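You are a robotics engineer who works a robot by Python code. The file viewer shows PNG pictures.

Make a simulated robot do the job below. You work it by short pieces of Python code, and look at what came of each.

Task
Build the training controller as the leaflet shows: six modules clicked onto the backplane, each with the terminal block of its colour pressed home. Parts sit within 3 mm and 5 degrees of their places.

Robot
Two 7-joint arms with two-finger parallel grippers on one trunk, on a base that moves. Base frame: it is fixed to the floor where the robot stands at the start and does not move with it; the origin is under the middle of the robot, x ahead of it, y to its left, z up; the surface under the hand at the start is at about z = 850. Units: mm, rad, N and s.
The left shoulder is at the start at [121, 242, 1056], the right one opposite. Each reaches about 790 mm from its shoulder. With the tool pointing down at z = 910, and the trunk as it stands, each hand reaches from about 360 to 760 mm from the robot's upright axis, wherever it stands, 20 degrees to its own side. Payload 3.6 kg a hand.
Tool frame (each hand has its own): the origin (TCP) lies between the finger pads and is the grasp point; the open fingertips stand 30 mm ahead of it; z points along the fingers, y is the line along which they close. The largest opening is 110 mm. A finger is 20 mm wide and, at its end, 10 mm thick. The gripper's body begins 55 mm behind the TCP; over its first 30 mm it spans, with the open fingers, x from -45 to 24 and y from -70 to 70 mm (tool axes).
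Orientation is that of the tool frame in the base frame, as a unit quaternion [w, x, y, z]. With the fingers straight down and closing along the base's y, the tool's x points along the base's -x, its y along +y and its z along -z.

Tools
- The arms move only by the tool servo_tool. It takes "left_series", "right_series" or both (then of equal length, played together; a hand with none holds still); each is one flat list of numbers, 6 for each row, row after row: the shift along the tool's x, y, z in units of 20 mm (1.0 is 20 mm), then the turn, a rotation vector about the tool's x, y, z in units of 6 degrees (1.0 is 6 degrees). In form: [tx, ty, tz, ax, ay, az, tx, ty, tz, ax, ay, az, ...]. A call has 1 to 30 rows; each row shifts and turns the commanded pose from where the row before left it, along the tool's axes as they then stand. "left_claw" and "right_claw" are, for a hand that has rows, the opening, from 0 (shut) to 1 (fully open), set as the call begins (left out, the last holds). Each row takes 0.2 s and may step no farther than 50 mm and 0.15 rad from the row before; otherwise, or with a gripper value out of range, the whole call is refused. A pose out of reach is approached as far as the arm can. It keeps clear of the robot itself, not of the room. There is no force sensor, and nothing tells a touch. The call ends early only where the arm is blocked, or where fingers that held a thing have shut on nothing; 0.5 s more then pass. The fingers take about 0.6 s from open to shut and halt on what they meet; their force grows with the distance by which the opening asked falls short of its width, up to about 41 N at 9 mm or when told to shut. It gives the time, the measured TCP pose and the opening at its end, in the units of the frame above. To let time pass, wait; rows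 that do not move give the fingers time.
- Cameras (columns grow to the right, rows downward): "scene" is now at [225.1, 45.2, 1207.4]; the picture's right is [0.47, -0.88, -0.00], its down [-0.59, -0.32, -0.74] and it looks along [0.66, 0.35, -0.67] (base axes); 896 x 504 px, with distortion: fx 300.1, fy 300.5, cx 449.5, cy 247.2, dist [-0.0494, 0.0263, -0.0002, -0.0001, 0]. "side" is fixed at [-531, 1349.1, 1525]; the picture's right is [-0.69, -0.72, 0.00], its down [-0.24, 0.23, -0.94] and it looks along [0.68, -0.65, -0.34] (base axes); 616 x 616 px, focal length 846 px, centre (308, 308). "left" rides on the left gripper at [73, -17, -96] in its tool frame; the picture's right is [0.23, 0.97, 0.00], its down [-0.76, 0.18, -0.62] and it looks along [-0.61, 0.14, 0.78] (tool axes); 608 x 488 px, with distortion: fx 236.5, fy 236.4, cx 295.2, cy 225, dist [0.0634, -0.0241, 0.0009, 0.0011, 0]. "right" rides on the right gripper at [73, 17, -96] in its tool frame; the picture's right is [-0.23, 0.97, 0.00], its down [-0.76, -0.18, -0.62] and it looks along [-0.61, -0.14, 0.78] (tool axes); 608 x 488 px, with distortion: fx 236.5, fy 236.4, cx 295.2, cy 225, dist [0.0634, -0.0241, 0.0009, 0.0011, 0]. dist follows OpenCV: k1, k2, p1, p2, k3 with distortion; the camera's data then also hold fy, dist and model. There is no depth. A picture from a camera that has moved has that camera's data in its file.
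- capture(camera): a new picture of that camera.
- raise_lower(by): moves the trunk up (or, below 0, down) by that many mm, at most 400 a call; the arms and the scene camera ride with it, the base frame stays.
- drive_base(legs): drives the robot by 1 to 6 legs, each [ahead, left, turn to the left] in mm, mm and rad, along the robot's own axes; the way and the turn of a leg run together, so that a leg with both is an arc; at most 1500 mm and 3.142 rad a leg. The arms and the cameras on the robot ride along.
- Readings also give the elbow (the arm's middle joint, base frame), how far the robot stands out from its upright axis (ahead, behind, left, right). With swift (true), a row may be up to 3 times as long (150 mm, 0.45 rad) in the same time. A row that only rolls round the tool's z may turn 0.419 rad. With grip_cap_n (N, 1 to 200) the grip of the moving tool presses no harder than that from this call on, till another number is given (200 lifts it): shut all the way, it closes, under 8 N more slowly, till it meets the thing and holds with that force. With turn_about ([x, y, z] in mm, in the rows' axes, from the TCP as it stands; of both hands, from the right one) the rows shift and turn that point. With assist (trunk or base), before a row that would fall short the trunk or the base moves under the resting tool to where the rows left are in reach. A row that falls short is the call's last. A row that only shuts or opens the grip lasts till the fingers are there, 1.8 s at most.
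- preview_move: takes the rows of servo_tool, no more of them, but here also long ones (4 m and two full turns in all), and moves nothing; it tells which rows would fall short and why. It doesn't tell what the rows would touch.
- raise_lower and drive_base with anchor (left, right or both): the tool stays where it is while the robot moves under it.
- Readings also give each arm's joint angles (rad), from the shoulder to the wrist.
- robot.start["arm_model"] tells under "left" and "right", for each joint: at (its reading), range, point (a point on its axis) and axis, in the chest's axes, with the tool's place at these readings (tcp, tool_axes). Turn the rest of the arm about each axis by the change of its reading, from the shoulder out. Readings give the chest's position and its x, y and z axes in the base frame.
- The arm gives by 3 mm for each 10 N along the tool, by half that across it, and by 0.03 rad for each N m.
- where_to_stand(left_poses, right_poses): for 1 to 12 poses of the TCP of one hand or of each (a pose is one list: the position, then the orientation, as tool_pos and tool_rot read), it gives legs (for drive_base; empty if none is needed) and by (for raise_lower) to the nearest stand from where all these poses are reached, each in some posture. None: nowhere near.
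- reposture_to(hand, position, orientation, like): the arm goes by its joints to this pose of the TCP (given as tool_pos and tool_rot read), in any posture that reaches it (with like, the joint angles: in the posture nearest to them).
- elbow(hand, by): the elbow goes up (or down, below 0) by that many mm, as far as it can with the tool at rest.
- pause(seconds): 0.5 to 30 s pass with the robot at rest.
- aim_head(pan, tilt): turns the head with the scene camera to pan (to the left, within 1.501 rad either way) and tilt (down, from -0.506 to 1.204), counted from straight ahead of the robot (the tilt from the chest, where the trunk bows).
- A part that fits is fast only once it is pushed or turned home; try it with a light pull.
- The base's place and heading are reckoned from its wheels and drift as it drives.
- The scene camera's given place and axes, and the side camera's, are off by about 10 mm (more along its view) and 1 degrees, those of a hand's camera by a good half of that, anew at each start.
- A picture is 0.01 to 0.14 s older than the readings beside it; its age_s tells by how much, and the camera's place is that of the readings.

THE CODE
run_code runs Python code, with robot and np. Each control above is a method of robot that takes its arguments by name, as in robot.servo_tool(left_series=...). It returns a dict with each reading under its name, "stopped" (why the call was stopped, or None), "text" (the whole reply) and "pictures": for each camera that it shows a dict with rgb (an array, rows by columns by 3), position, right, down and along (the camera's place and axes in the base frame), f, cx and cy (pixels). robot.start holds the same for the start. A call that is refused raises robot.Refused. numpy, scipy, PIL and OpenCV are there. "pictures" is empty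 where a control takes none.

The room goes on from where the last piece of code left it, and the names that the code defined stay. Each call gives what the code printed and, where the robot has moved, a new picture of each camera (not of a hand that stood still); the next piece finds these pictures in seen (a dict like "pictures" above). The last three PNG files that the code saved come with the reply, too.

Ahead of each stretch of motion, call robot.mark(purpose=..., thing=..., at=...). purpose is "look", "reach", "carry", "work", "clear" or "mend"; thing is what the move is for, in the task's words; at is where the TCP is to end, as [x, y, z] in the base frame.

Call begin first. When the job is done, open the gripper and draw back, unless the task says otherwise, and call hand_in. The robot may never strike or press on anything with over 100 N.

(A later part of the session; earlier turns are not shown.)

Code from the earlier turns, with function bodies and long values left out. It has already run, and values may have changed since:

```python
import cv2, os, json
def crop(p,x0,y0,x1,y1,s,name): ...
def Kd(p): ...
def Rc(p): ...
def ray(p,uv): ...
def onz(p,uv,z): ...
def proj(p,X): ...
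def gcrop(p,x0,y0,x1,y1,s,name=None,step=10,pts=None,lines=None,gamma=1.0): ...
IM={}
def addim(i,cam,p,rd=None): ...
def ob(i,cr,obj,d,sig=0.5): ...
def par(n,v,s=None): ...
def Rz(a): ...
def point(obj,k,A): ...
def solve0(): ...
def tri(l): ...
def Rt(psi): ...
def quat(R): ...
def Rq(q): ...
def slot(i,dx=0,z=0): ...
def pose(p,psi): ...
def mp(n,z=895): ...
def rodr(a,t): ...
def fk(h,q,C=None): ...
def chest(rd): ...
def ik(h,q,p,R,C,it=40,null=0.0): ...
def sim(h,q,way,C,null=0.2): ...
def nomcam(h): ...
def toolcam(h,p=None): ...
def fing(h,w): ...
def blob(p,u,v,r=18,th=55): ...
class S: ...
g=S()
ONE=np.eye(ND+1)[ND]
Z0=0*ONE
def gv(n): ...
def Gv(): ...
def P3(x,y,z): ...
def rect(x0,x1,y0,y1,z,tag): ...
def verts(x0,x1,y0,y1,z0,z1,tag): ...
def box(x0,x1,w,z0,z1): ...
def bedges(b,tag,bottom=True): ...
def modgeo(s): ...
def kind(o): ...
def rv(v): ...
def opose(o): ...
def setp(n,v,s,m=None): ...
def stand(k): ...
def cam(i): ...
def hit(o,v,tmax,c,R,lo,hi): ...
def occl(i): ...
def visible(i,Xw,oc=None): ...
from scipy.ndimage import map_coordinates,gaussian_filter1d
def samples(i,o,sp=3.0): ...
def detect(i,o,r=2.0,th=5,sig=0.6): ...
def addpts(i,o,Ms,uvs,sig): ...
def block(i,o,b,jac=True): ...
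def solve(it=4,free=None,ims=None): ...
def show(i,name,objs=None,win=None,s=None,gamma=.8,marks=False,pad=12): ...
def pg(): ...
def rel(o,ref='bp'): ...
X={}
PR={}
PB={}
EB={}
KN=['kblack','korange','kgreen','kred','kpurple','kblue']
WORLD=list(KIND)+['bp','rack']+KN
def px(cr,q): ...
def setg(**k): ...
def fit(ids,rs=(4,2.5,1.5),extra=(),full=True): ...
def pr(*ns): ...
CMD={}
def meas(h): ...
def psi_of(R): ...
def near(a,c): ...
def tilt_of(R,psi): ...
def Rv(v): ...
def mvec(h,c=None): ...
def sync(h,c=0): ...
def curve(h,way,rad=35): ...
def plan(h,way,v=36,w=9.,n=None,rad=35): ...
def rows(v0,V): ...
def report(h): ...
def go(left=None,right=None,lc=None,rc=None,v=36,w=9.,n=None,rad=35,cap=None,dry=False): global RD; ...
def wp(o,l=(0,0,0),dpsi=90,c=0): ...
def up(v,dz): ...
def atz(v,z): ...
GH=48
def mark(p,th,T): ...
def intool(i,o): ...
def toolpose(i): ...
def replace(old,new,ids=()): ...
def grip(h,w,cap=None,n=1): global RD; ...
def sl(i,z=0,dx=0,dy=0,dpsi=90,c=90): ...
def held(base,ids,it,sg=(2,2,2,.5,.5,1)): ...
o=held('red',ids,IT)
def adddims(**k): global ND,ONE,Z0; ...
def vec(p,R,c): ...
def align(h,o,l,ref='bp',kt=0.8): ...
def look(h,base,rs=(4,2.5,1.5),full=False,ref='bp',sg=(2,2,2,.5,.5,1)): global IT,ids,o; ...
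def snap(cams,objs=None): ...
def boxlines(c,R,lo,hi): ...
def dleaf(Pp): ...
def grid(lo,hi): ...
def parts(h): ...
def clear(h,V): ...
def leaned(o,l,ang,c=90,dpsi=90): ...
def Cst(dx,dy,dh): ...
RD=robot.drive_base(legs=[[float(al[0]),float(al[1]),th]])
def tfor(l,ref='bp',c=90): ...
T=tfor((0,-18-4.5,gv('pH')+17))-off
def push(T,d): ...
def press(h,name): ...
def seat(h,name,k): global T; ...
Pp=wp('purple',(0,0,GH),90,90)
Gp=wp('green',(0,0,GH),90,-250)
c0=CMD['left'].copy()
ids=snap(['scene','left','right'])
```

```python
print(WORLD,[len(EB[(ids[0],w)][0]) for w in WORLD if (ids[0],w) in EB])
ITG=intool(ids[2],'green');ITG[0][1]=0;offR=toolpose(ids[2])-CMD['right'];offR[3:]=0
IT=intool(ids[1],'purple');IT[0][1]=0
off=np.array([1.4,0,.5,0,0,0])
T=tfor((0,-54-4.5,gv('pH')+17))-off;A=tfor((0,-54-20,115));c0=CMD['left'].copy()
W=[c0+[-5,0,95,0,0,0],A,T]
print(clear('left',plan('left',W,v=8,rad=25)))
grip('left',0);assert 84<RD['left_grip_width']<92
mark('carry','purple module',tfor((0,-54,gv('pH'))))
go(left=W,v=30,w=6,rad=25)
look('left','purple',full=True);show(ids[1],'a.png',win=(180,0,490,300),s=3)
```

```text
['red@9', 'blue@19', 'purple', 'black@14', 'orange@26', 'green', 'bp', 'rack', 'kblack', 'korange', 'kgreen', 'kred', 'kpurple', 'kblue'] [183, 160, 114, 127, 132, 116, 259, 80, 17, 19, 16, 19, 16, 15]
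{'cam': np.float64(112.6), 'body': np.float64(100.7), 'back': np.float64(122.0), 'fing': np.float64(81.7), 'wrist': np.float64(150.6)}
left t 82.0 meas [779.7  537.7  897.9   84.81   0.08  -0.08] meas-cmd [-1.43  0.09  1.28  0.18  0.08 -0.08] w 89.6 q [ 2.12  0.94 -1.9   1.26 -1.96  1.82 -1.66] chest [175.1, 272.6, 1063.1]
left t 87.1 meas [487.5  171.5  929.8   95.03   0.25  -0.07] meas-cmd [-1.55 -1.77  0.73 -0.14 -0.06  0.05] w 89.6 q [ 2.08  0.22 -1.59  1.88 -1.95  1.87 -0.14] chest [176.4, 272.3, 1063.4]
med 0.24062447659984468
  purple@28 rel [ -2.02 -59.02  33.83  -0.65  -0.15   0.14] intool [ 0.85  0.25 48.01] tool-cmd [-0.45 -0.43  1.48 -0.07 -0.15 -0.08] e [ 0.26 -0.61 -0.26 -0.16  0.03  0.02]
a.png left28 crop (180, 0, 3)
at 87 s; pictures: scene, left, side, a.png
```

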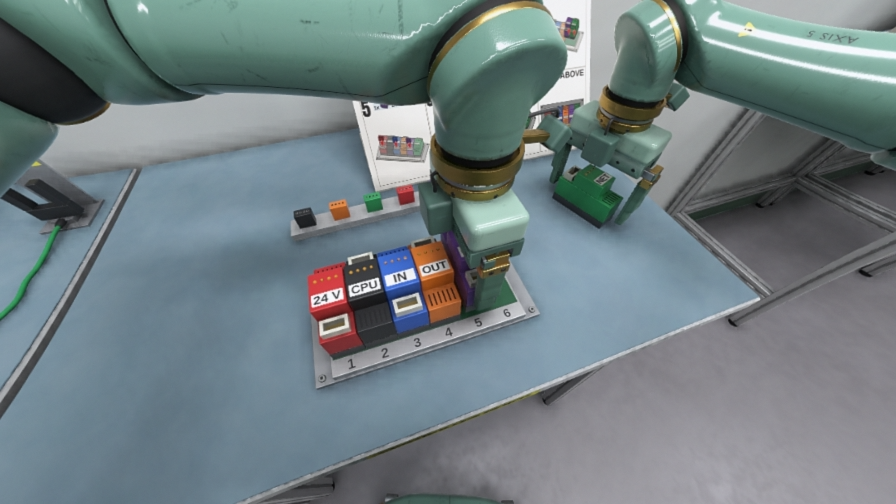

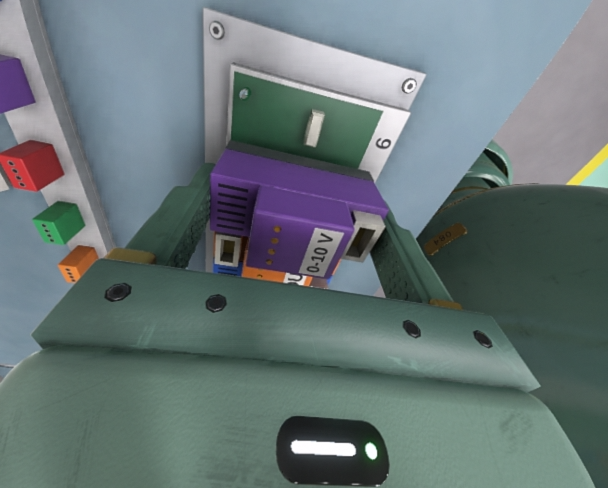

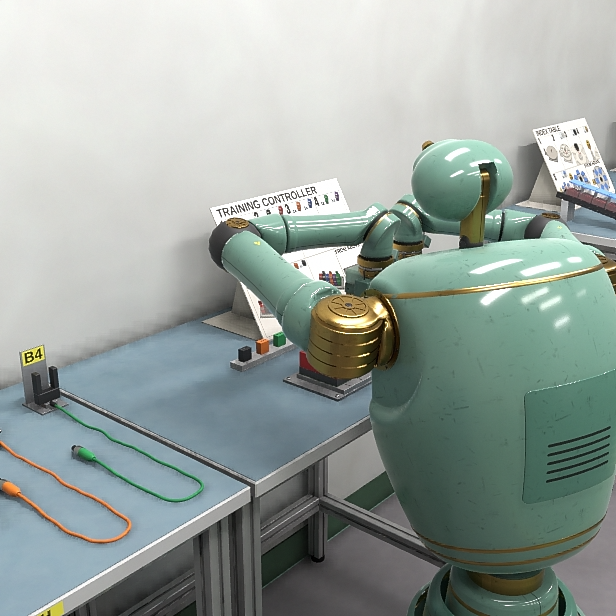

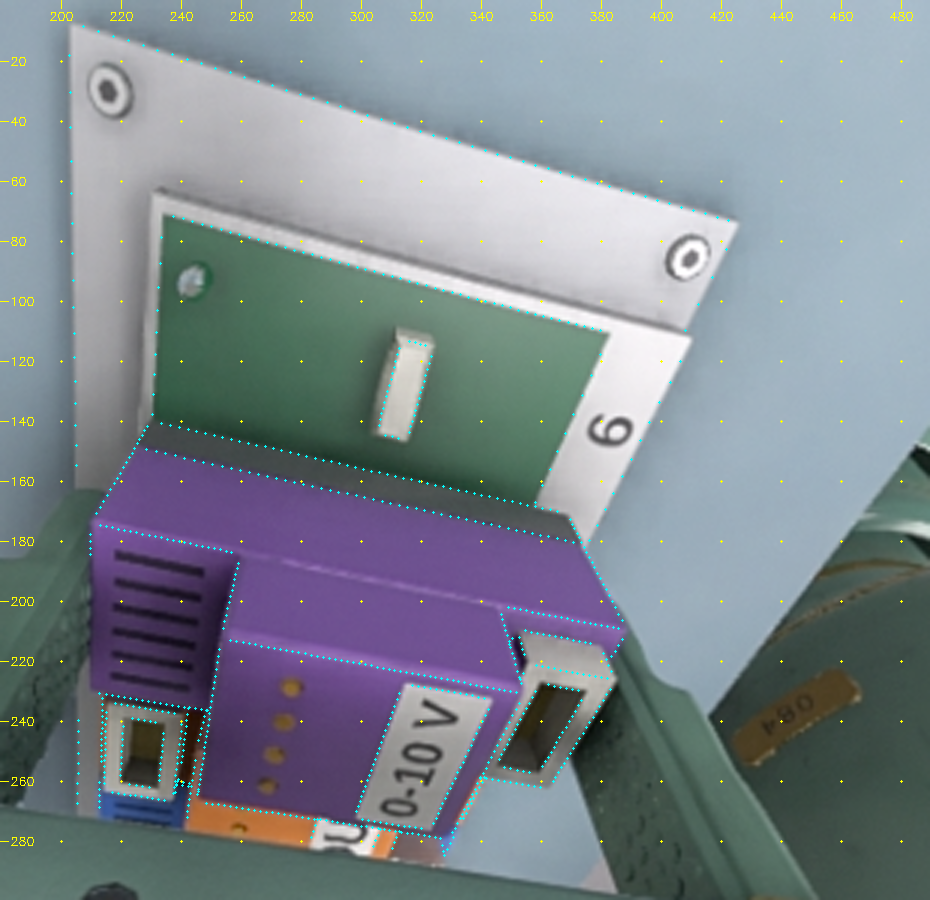

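```python
seat('left','purple',5)
pg();pr(*KN,'rack')
```

```text
left t 88.7 meas [489.7  176.2  915.9   95.11   0.82  -0.29] meas-cmd [-0.99 -1.73  1.5   0.08 -0.12 -0.37] w 89.6 q [ 2.05  0.23 -1.61  1.89 -1.97  1.85 -0.13] chest [176.4, 272.4, 1063.4]
  purple@29 rel [  0.42 -54.15  19.43  -0.12  -0.24   0.  ] intool [ 1.01  0.14 47.76] tool-cmd [-0.27 -0.26  1.5   0.08 -0.3  -0.36] e [ 1.27  1.41 -0.1  -0.07  0.03  0.09]
left t 89.8 meas [490.6  176.8  913.4   95.27   0.42  -0.22] meas-cmd [-0.08 -1.2  10.    0.24 -0.53 -0.31] w 89.6 q [ 2.04  0.23 -1.61  1.89 -1.98  1.84 -0.12] chest [174.6, 273.2, 1063.3]
  purple@30 rel [  0.26 -54.64  16.77  -0.76  -0.     0.03] intool [ 1.24  0.02 47.54] tool-cmd [-0.31 -0.3   9.62  0.16 -0.69 -0.11] e [-1.27 -0.18 -0.99 -0.12  0.04  0.02]
left t 91.0 meas [490.6  176.8  913.4   95.27   0.41  -0.06] meas-cmd [-0.09 -1.11 -0.2   0.24 -0.53 -0.14] w 89.6 q [ 2.05  0.23 -1.61  1.9  -1.98  1.84 -0.12] chest [177.0, 271.2, 1062.4]
  purple@31 rel [  0.29 -54.7   16.8   -0.78  -0.01  -0.03] intool [ 1.3   0.   47.51] tool-cmd [-0.31 -0.21 -0.58  0.16 -0.69 -0.11] e [-1.36 -0.17 -0.97 -0.11  0.01  0.02]
rise under pull 0.03205552264090272
{'zt': 848.7, 'L': 89.61, 'W': 35.0, 'H1': 43.59, 'H2': 65.77, 'Ln': 43.69, 'Wn': 34.35, 'hb': 13.46, 'lx0': -17.8, 'lx1': -4.34, 'lw': 30.51, 'sx': 34.03, 'sox': 15.21, 'soy': 27.16, 'sh': 53.18, 'six': 8.31, 'siy': 20.4, 'pL': 92.11, 'pW': 217.67, 'pH': 15.75, 'ux0': -63.8, 'ux1': 48.0, 'uW': 221.95, 'uH': 14.59, 'fx0': -65.84, 'fx1': 65.53, 'fW': 262.77, 'fH': 5.63, 'cx0': -57.62, 'cx1': 57.84, 'cy': 123.71, 'cz': 6.75, 'rL': 32.24, 'rW': 299.93, 'rH': 13.12, 'kx': 13.52, 'ky': 23.43, 'kh': 25.51, 'fw': 9.47, 'fz': 29.89, 'fy': 55.6, 'gx': 23.89, 'gz': -64.28, 'gy1': 24.92, 'gy2': 45.36, 'pitch':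 36.12, 'hw': 6.73, 'hl': 19.0, 'hH': 24.94, 'hW': 7.86, 'hL': 21.7, 'hs': 5.47, 'hx0': -0.88, 'hy0': -0.51}
kblack [643.42 370.58  12.32   0.    -0.     4.73] [0.26 0.26 0.22 0.01 0.01 0.31]
korange [648.02 320.88  12.2    0.    -0.     5.93] [0.26 0.25 0.22 0.01 0.01 0.3 ]
kgreen [652.3  270.95  12.05   0.    -0.     5.71] [0.27 0.25 0.22 0.01 0.01 0.26]
kred [656.93 221.42  11.84  -0.    -0.     5.03] [0.3  0.27 0.24 0.01 0.01 0.42]
kpurple [661.37 171.69  11.72   0.    -0.     4.48] [0.32 0.28 0.25 0.01 0.01 0.69]
kblue [665.75 121.94  11.87   0.    -0.     4.11] [0.37 0.32 0.26 0.01 0.01 1.08]
rack [654.73 246.29   0.     0.    -0.     5.05] [0.26 0.26 0.01 0.01 0.01 0.05]
at 91 s; pictures: scene, left, side
```

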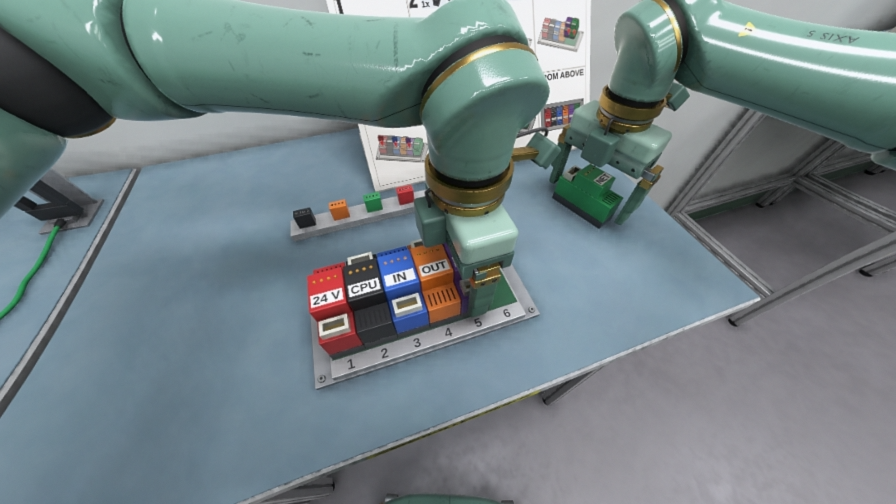

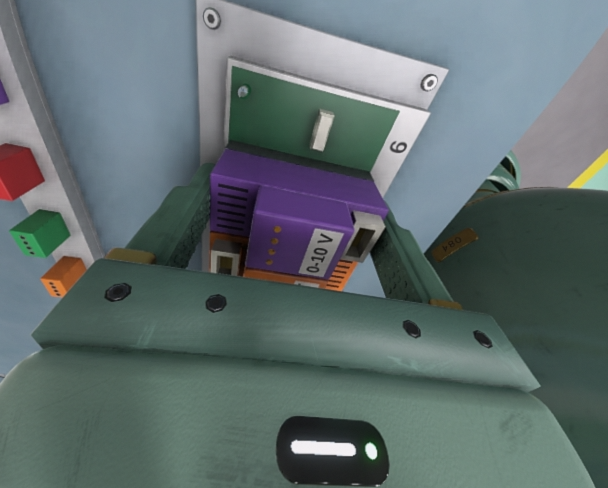

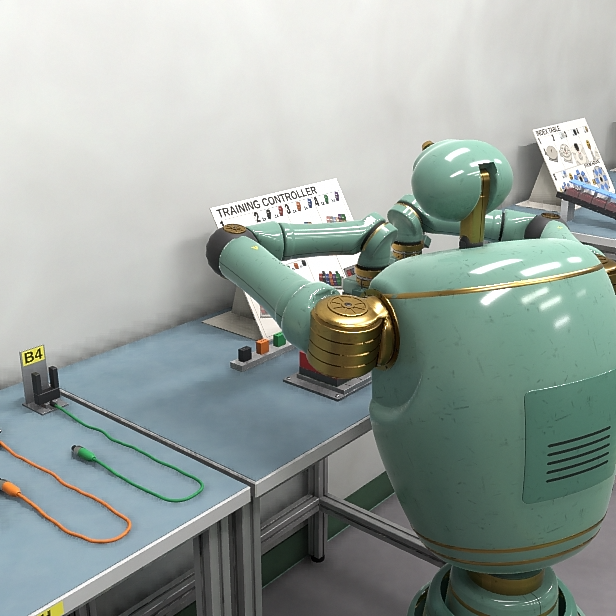

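```python
Wt=wp('kgreen',(0,25,120),0,0);Wt[3]=5.1
mark('clear','purple module',Wt)
grip('left',110)
c0=CMD['left'].copy()
go(left=[np.r_[c0[:2],1005,c0[3]],Wt],v=30,rad=25)
ids=snap(['scene','left','right']);fit(ids,full=False);pr(*['e_'+i for i in ids])
IT=intool(ids[2],'green');print(IT[0],len(EB[(ids[2],'green')][0]),np.median(abs(block(ids[2],'green',EB[(ids[2],'green')],0))))
assert np.abs(IM[ids[2]]['rgb'][140:270,210:380].astype(float)-IM['right27']['rgb'][140:270,210:380]).mean()<12
show(ids[1],'b.png',['rack']+KN)
IT[0][1]=0
T=tfor((0,-90-5,gv('pH')+17),c=-265)-offR;A=tfor((0,-90-35,70),c=-265);c0=CMD['right'].copy()
grip('right',0);assert 84<RD['right_grip_width']<92
mark('carry','green module',tfor((0,-90,gv('pH'))))
go(right=[up(c0,70),A,T],v=26,w=6,rad=25)
look('right','green',full=True);show(ids[1],'a.png',win=(130,0,440,300),s=3)
```

```text
left t 91.7 meas [490.5  177.2  914.6   95.27   0.73  -0.05] meas-cmd [-0.19 -0.71  1.    0.24 -0.21 -0.13] w 109.4 q [ 2.05  0.23 -1.61  1.89 -1.97  1.85 -0.13] chest [176.8, 271.6, 1062.7]
left t 95.3 meas [649.6  294.6  981.1    5.27  -0.34  -0.13] meas-cmd [-0.21 -1.23  0.35  0.17 -0.34 -0.13] w 109.4 q [ 2.3   0.58 -1.82  1.65 -1.8   1.86 -2.34] chest [176.2, 273.1, 1062.5]
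e_scene32 [ 0.16  0.06  0.21 -0.03  0.05  0.03] [0.16 0.21 0.18 0.03 0.03 0.02]
e_left32 [-1.06 -0.48 -0.33 -0.03  0.04 -0.07] [0.3  0.26 0.14 0.05 0.08 0.03]
e_right32 [ 1.   -0.52  0.79  0.24  0.05 -0.05] [0.18 0.16 0.13 0.07 0.07 0.07]
[-1.41 -0.47 48.48] 362 0.24762226409987356
b.png left32 crop (20, 45, 3)
right t 96.2 meas [ 589.2   -53.3   898.   -243.76   -0.29    0.18] meas-cmd [ 0.44 -3.18  1.39  0.17 -0.29  0.18] w 89.8 q [ 1.87  0.63 -1.5   1.54 -2.24  2.04  1.05] chest [176.1, 273.0, 1062.5]
right t 99.2 meas [ 493.1   133.4   929.6  -264.49   -0.02    0.49] meas-cmd [-0.52 -3.2   0.39  0.33 -0.05  0.23] w 89.8 q [ 1.82  0.36 -1.32  1.95 -2.33  2.27  1.97] chest [176.3, 271.9, 1060.0]
med 0.24282217351312485
  green@33 rel [ -1.15 -95.53  31.64  -0.17   0.19   0.3 ] intool [-1.37 -0.5  48.83] tool-cmd [-0.94 -2.18 -0.07  0.23 -0.04  0.2 ] e [ 0.66  1.41  0.43 -0.09  0.04 -0.02]
a.png right33 crop (130, 0, 3)
at 99 s; pictures: scene, right, left, side, b.png, a.png
```

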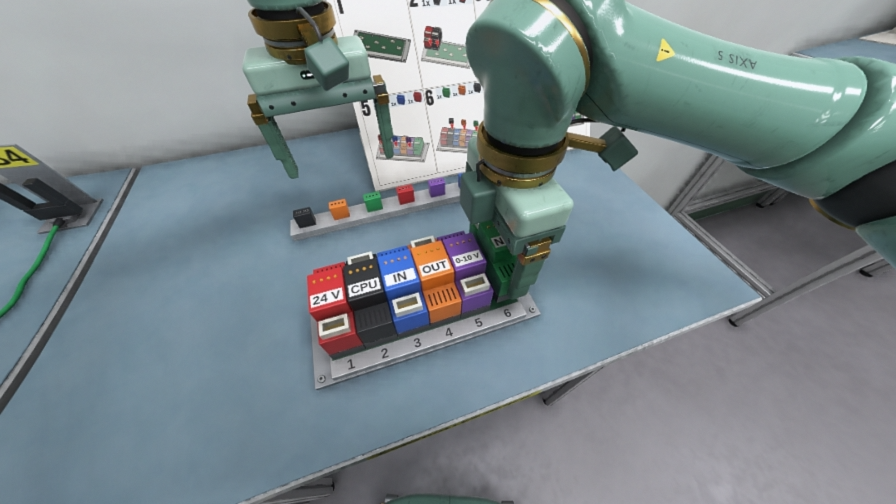

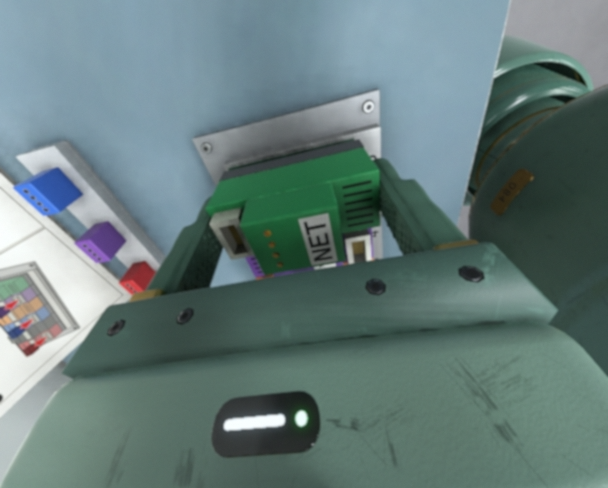

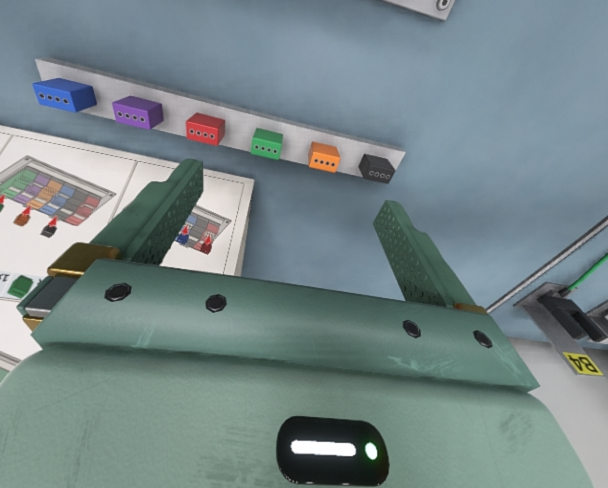

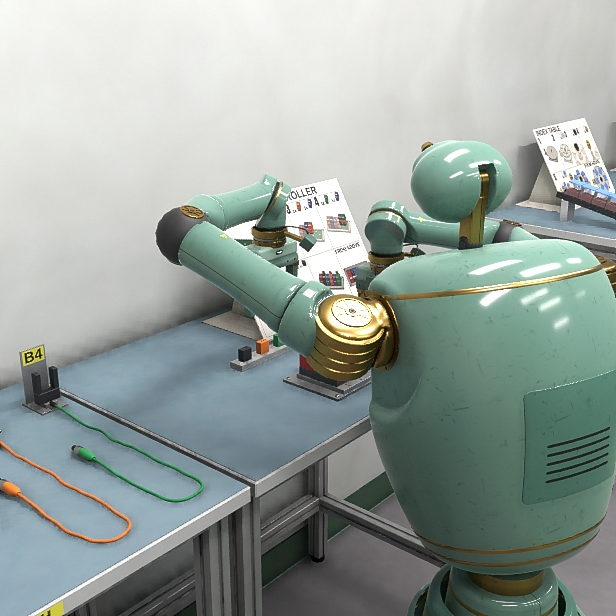

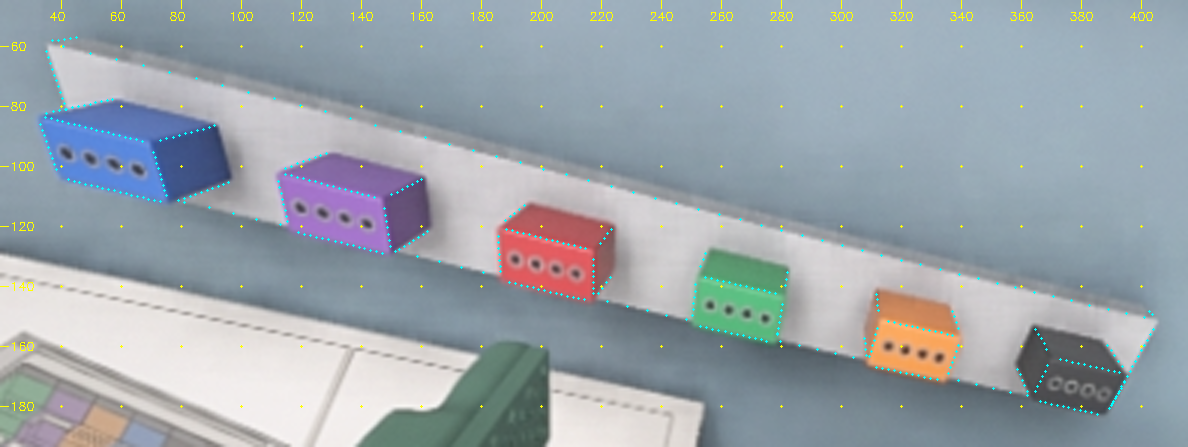

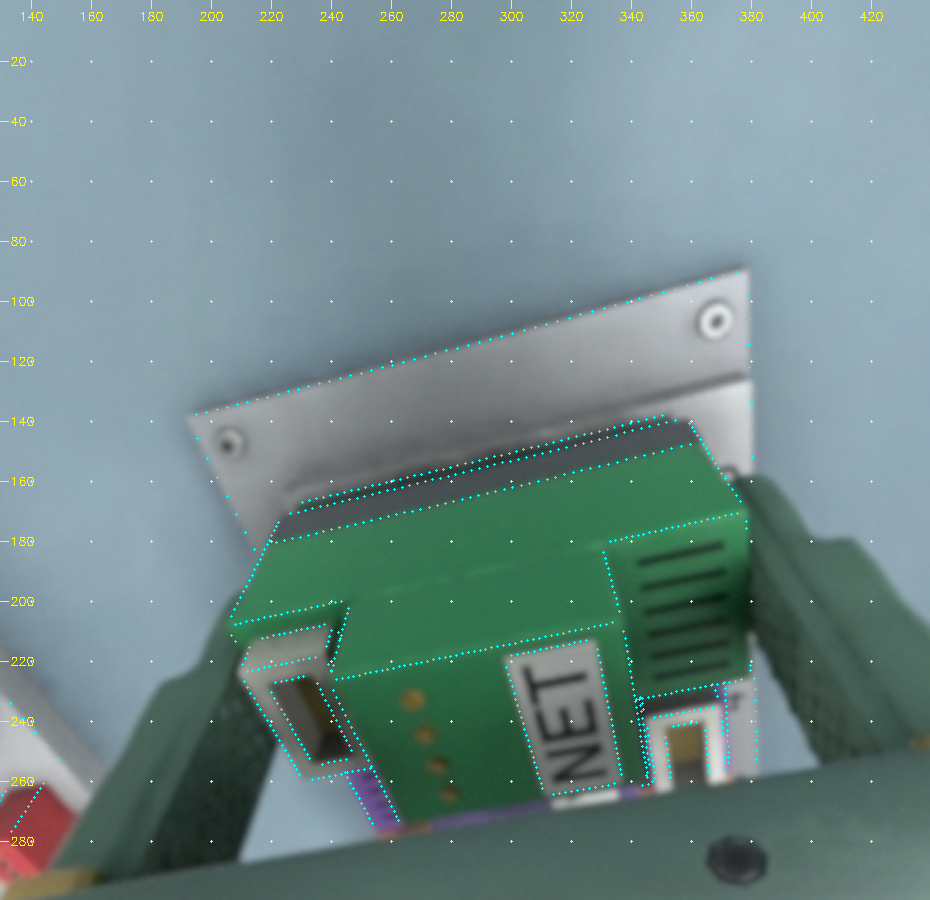

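```python
for w in WORLD[:6]: print(w,rel(w))
seat('right','green',6.008)
```

```text
red@9 [-0.4  90.3  16.2  -0.11  0.43  0.24]
blue@19 [-0.19 17.93 16.25 -0.26  0.26  0.02]
purple@31 [  0.07 -54.5   16.36  -0.78   0.03  -0.04]
black@14 [-0.4  53.62 16.31 -0.39  0.31  0.32]
orange@26 [ -0.17 -18.03  16.22  -0.09   0.16   0.21]
green@33 [ -1.15 -95.53  31.64  -0.17   0.19   0.3 ]
right t 100.8 meas [ 492.5   139.9   918.   -265.06   -0.01    0.32] meas-cmd [-1.56 -1.85  1.14  0.06 -0.23  0.24] w 89.8 q [ 1.8   0.34 -1.33  1.95 -2.35  2.26  1.99] chest [176.3, 271.8, 1060.0]
  green@34 rel [ -0.23 -90.1   20.89  -0.38   0.1   -0.17] intool [-1.16 -0.53 48.78] tool-cmd [-1.03 -1.6   1.46  0.09 -0.27  0.33] e [ 1.26  0.48  1.27 -0.1   0.08 -0.08]
right t 102.0 meas [ 492.7   139.9   913.4  -265.22   -0.09    0.24] meas-cmd [-1.36 -1.87  7.54 -0.1  -0.3   0.15] w 89.8 q [ 1.79  0.34 -1.34  1.95 -2.36  2.25  2.  ] chest [177.6, 272.3, 1062.3]
  green@35 rel [  0.31 -91.18  15.97  -1.38  -0.13  -0.05] intool [-0.31 -0.69 48.98] tool-cmd [-0.73 -1.73  7.75  0.03 -0.36  0.21] e [ 0.46  0.35  1.16 -0.09  0.02  0.07]
right t 103.1 meas [ 492.7   139.9   913.4  -265.22   -0.09    0.24] meas-cmd [-1.36 -1.85 -2.66 -0.1  -0.3   0.15] w 89.8 q [ 1.79  0.34 -1.34  1.96 -2.36  2.25  2.  ] chest [177.3, 271.5, 1061.4]
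  green@36 rel [  0.44 -91.22  15.79  -1.52  -0.23  -0.03] intool [-0.29 -0.81 49.17] tool-cmd [-0.72 -1.7  -2.44  0.02 -0.39  0.22] e [ 0.49  0.4   1.21 -0.12  0.03  0.07]
rise under pull -0.18390442157799924
at 103 s; pictures: scene, right, side
```

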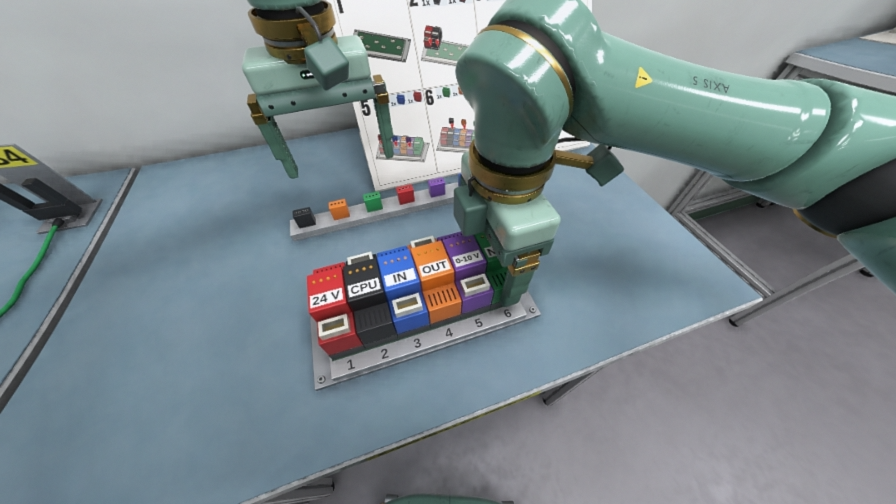

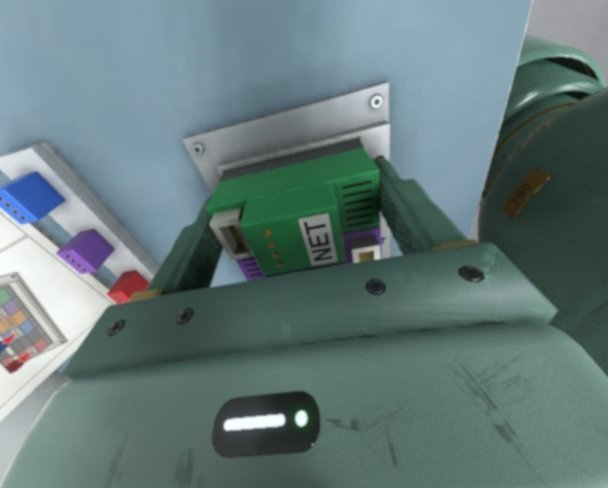

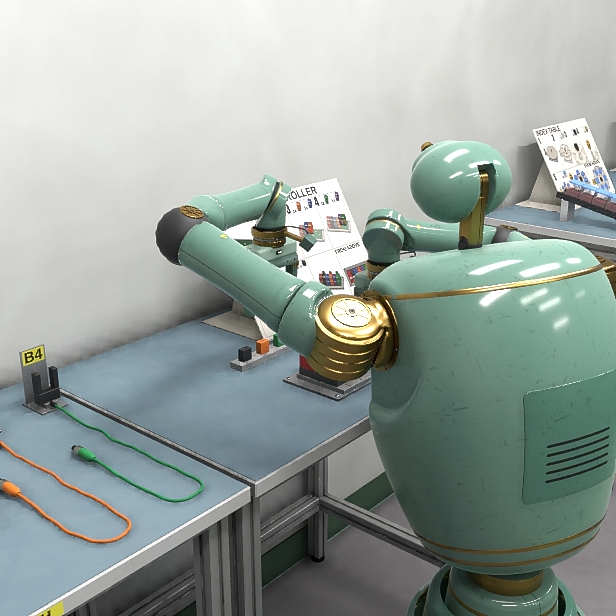

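```python
RP=[440,-110,1030,-265]
mark('clear','green module',RP)
grip('right',110)
c0=CMD['right'].copy()
go(right=[np.r_[c0[:2],1010,c0[3]],RP],v=32,rad=25)
ids=snap(['scene','left']);
setp('green@s',X[o],(2,2,2,.5,.5,1),np.r_[X[o][:3],0,0,X['bp'][5]]);replace(o,'green@s',ids)
fit(ids,extra=['green@s'])
for w in WORLD[:6]: print(w,rel(w))
offL=toolpose(ids[1])-CMD['left'];print(offL)
KH=38.5
def kpose(k,s):
    v=wp(k,(2.5*s,0,KH),0,0);v[3]=X['rack'][5];return np.r_[v,0,0]
def reachk(k,s,pre=[],claw=42):
    global ids,IT,offL
    G_=kpose(k,s)-offL;W=pre+[up(G_,62),G_];print(clear('left',plan('left',W,v=10)))
    mark('reach',k[1:]+' terminal block',G_)
    go(left=W,v=24,rad=22,lc=claw)
    ids=snap(['scene','left']);fit(ids,full=False)
    IT=intool(ids[1],k);offL=toolpose(ids[1])-CMD['left'];print(IT[0],offL,X['e_'+ids[1]])
    show(ids[1],'a.png',win=(130,110,450,290),s=4)
show(ids[0],'b.png',win=(300,210,550,390))
reachk('kpurple',-1)
```

```text
right t 103.8 meas [ 491.4   138.8   915.9  -265.22   -0.09    0.24] meas-cmd [-2.66 -2.95 -0.16 -0.1  -0.3   0.15] w 109.5 q [ 1.79  0.34 -1.33  1.96 -2.35  2.25  2.  ] chest [176.7, 272.4, 1060.6]
right t 106.9 meas [ 439.7  -112.3  1030.3  -265.22   -0.09    0.24] meas-cmd [-0.3  -2.3   0.3  -0.22 -0.09  0.24] w 109.5 q [ 2.21  1.06 -1.45  1.96 -2.18  2.44  1.22] chest [176.5, 272.3, 1060.6]
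med 0.2475425416738155
red@9 [-0.43 90.28 16.2  -0.1   0.46  0.25]
blue@19 [-0.22 17.94 16.25 -0.23  0.29  0.01]
purple@31 [  0.01 -54.35  16.15  -0.71   0.13   0.03]
black@14 [-0.52 53.6  16.43 -0.26  0.37  0.38]
orange@26 [ -0.19 -18.    16.24  -0.03   0.18   0.22]
green@s [ -1.21 -89.25  17.49  -0.47   0.38  -0.98]
[-0.66 -0.03 -0.45  0.2  -0.3  -0.24]
b.png scene37 crop (300, 210, 5)
{'cam': np.float64(173.3), 'body': np.float64(69.5), 'back': np.float64(53.5), 'fing': np.float64(45.1), 'wrist': np.float64(79.9)}
left t 109.2 meas [659.7  170.4  900.5    5.04   0.22   0.24] meas-cmd [ 0.28 -1.05  1.18  0.17 -0.08  0.  ] w 42.4 q [ 2.09  0.19 -1.83  1.28 -1.82  1.74 -2.26] chest [176.5, 272.3, 1060.6]
[-2.03 -0.11 39.17] [-0.    0.03  0.23  0.06 -0.14  0.06] [ 0.1   0.24 -0.53 -0.16  0.18 -0.03]
a.png left38 crop (130, 110, 4)
at 109 s; pictures: scene, right, left, side, b.png, a.png
```

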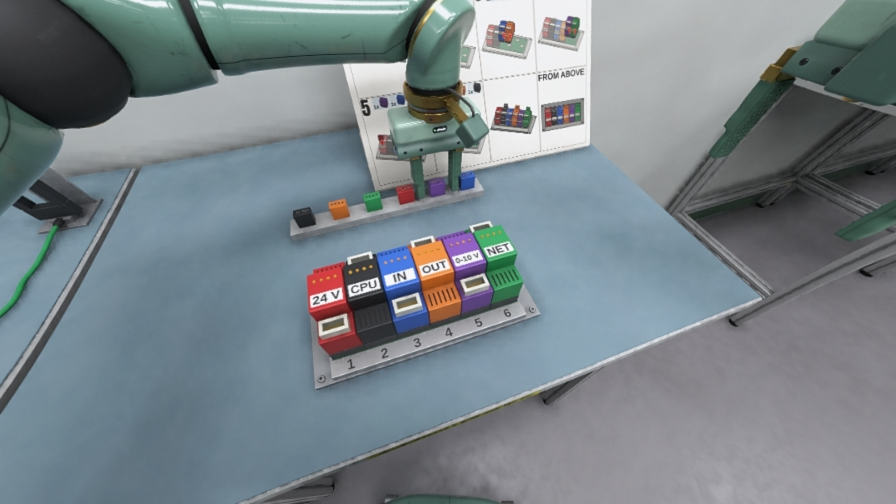

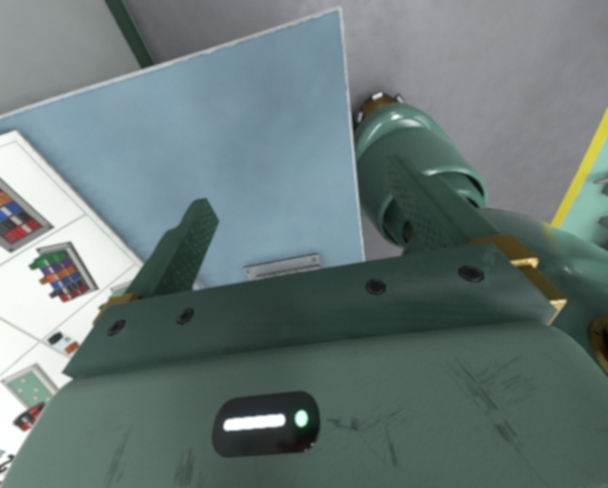

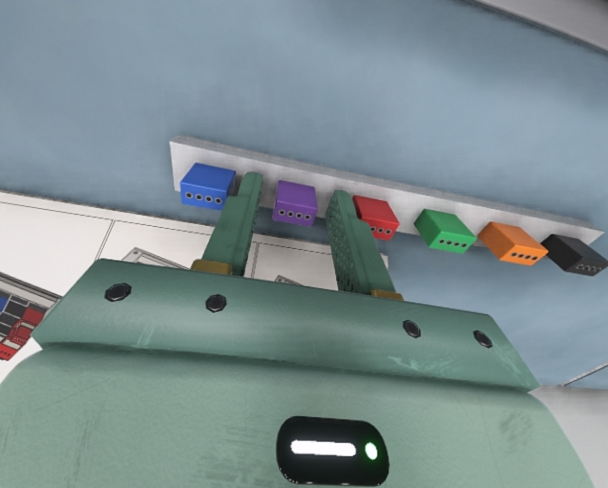

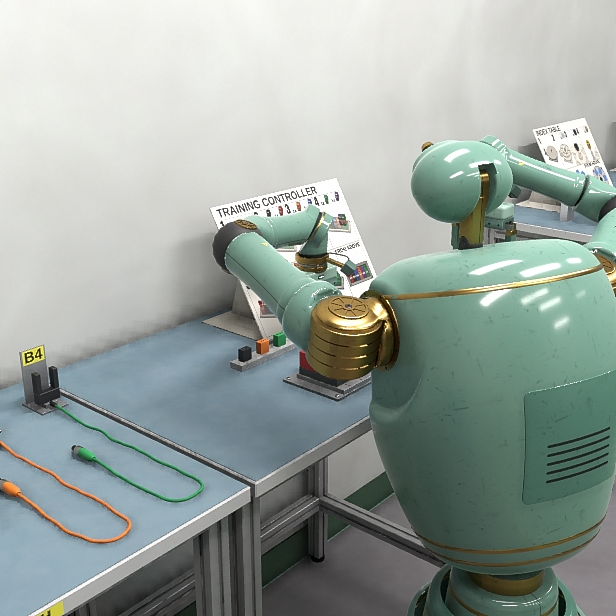

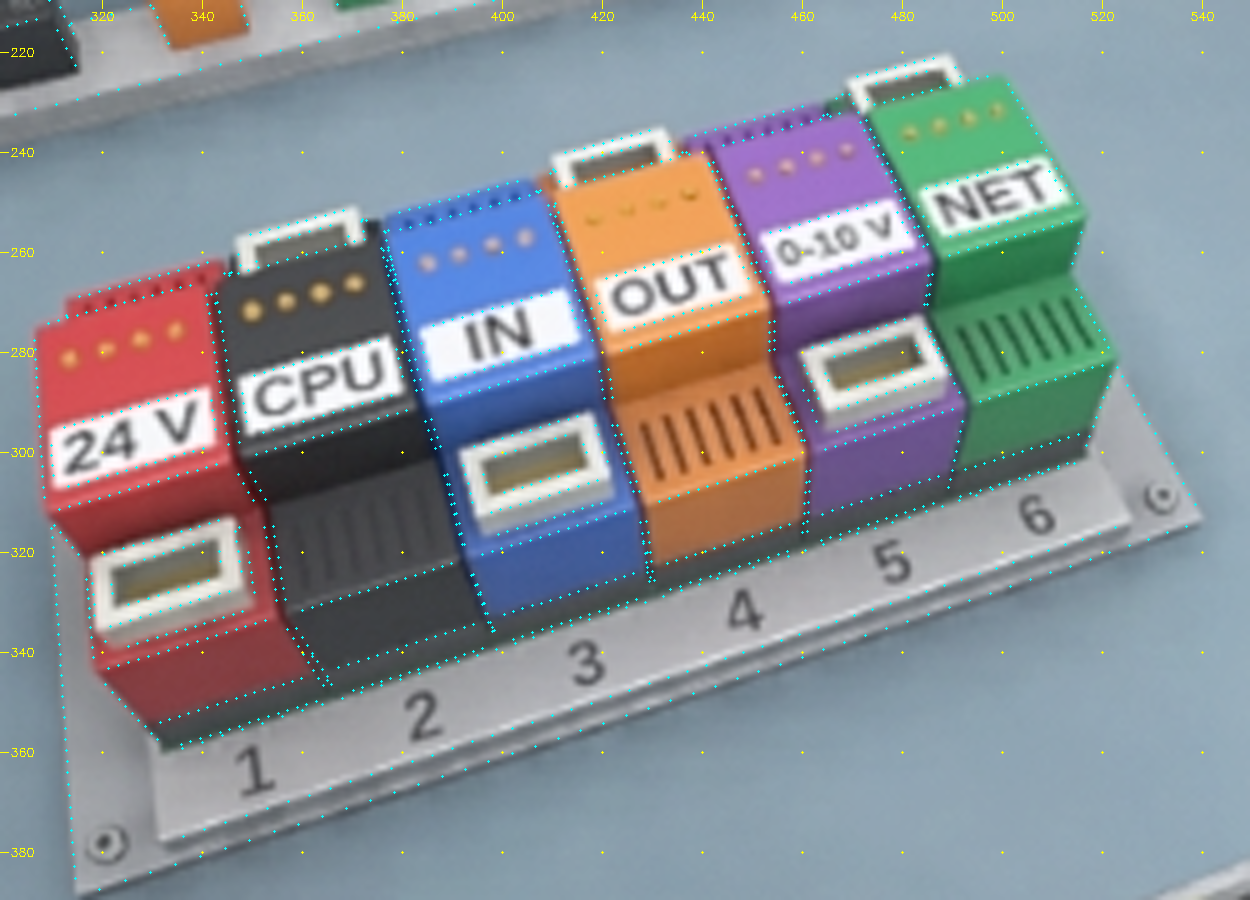

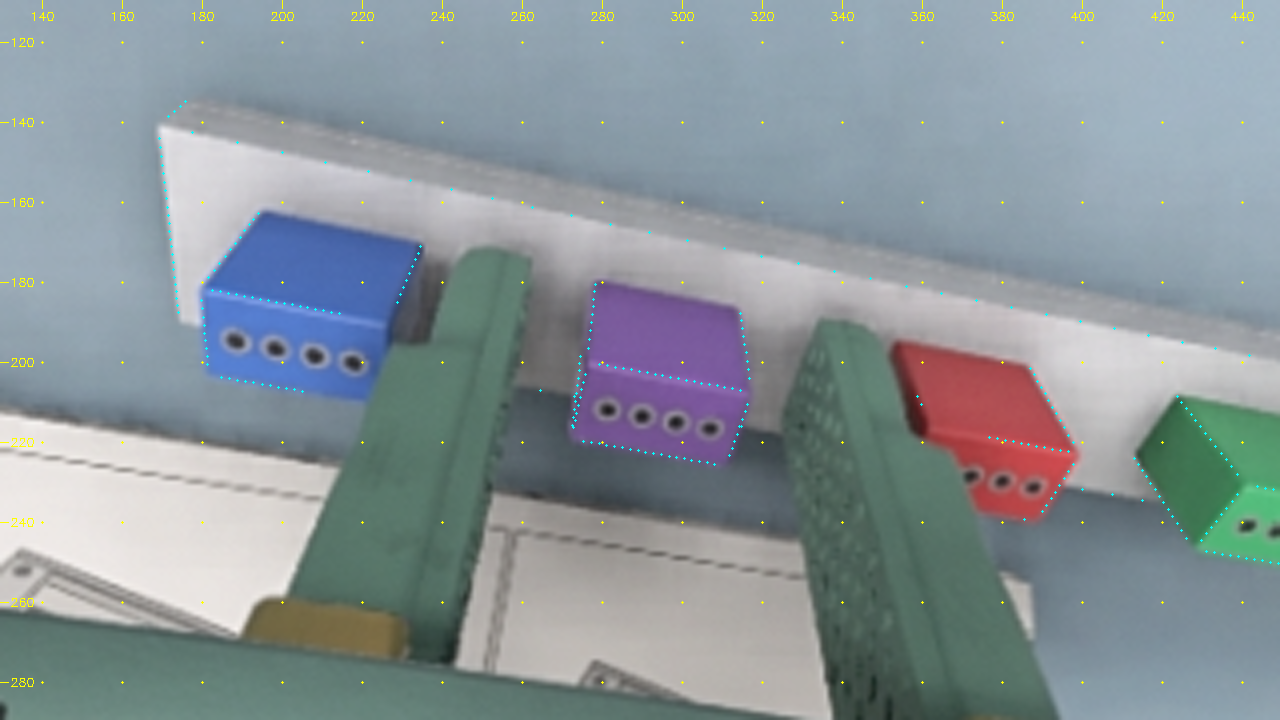

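```python
adddims(kp=(5,.3))
setg(kh=(24.4,.5))
for k in KN:
    X[k][2]=gv('rH');PR[k][0][2]=gv('rH');PR[k][1][2]=.1
for w,k in zip(WORLD[:6],(1,3,5,2,4,6)):
    v=wp('bp',(-.1,(3.5-k)*36.1,16.1),0);m=np.r_[v[:2],16.1,-.2,0,v[3]];PR[w]=(m,np.array([.6,.6,.25,.4,.3,.3]))
    if w=='green@s': X[w]=m.copy()
_detect=detect
def detect(i,o,r=2.0,th=5,sig=0.6):
    n=_detect(i,o,r,th,sig)
    if kind(o)=='blk' and IM[i]['cam']=='left':
        PB.pop((i,o),None);t,R=opose(o);c=cam(i)
        if np.linalg.norm(t-c['position'])<185 and r<2.6:
            M=np.array([P3(Z0,(j-1.5)*g.kp,g.kh+.2*ONE) for j in range(4)]);ok,uv=visible(i,(M@Gv())@R.T+t);im=IM[i]['rgb'].astype(float).mean(2);Ms=[];us=[]
            lg=cv2.GaussianBlur(im,(0,0),1.1)-cv2.GaussianBlur(im,(0,0),2.0)
            for m,u,k in zip(M,uv,ok):
                if not k: continue
                gx,gy=np.meshgrid(np.arange(-2,2.01,.1),np.arange(-2,2.01,.1));x0,y0=int(u[0])-8,int(u[1])-8
                if x0<0 or y0<0: continue
                v=map_coordinates(lg[y0:y0+17,x0:x0+17],[u[1]-y0+gy,u[0]-x0+gx],order=3);j=np.unravel_index(v.argmin(),v.shape)
                if v.min()<-4 and 0<j[0]<40 and 0<j[1]<40: Ms.append(m);us.append(u+[gx[j],gy[j]])
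            if len(Ms)>1: addpts(i,o,Ms,us,.3)
    return n
for i in('left21','left32','left37','left38','left28','left23','left16'):
    for k in KN: detect(i,k,1.5)
fit(ids,rs=(2,1.5));print({n:round(gv(n),2) for n in('kx','ky','kh','kp','rH','six','siy','sh','sx')});pr(*KN)
IT=intool(ids[1],'kpurple');offL=toolpose(ids[1])-CMD['left'];print(IT,offL)
show(ids[1],'c.png',win=(130,110,450,290),s=4)
KH=37.5
def mod(k): return [w for w in WORLD if w.split('@')[0]==k[1:]][0]
def carryk(k,s):
    global T
    IT[0][1]=0;m=mod(k)
    T=tfor((s*gv('sx'),0,gv('sh')+16),m,0)-offL;c0=CMD['left'].copy()
    W=[up(c0,42),c0+[-25,0,100,0,0,0],up(T,34),T]
    go(left=W,dry=True,rad=15)
    grip('left',0);assert 19<RD['left_grip_width']<26
    mark('carry',k[1:]+' terminal block',up(T,-16))
    go(left=W,v=22,rad=15)
    look('left',k,full=True,ref=m,sg=(2,2,2,.4,.6,.5));show(ids[1],'a.png',win=(210,110,390,270),s=6)
carryk('kpurple',-1)
```

```text
med 0.24669717478919337
{'kx': np.float64(13.57), 'ky': np.float64(23.4), 'kh': np.float64(24.21), 'kp': np.float64(5.02), 'rH': np.float64(13.13), 'six': np.float64(8.3), 'siy': np.float64(20.38), 'sh': np.float64(53.34), 'sx': np.float64(34.02)}
kblack [643.51 370.52  13.52   0.    -0.     4.58] [0.22 0.21 0.06 0.01 0.01 0.24]
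korange [647.99 320.81  13.47   0.    -0.     5.78] [0.21 0.2  0.05 0.01 0.01 0.23]
kgreen [652.37 271.    13.36   0.    -0.     5.36] [0.21 0.2  0.06 0.01 0.01 0.2 ]
kred [656.93 221.41  13.25  -0.    -0.     5.07] [0.22 0.2  0.06 0.01 0.01 0.25]
kpurple [661.3  171.65  13.3    0.    -0.     5.29] [0.23 0.22 0.06 0.01 0.01 0.27]
kblue [665.73 121.83  13.22   0.    -0.     5.57] [0.24 0.24 0.07 0.01 0.01 0.23]
(array([-2.1 , -0.13, 37.53]), array([[-1.  ,  0.01,  0.  ],
       [ 0.01,  1.  ,  0.  ],
       [-0.  ,  0.  , -1.  ]])) [-0.05  0.04  0.13  0.04 -0.13  0.01]
c.png left38 crop (130, 110, 4)
11 rows every row is in reach
left t 109.8 meas [659.8  170.2  900.7    5.04   0.22   0.24] meas-cmd [ 0.38 -1.25  1.38  0.17 -0.08  0.  ] w 22.8 q [ 2.09  0.19 -1.83  1.28 -1.82  1.74 -2.26] chest [176.4, 272.2, 1060.7]
left t 113.5 meas [456.4  173.   973.6    5.04  -0.35   0.21] meas-cmd [ 1.85 -2.01  2.13  0.42  0.06 -0.09] w 22.8 q [ 2.23  0.2  -1.58  1.92 -1.77  1.81 -1.62] chest [176.3, 271.5, 1062.4]
med 0.2483955400963316
  kpurple@39 rel [-33.03  -0.75  68.36   0.17   0.65   0.25] intool [-2.02  0.48 38.76] tool-cmd [ 1.15 -1.29  0.48  0.33 -0.02 -0.07] e [-1.49  0.45  0.03 -0.09  0.12 -0.09]
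a.png left39 crop (210, 110, 6)
at 113 s; pictures: scene, left, side, c.png, a.png
```

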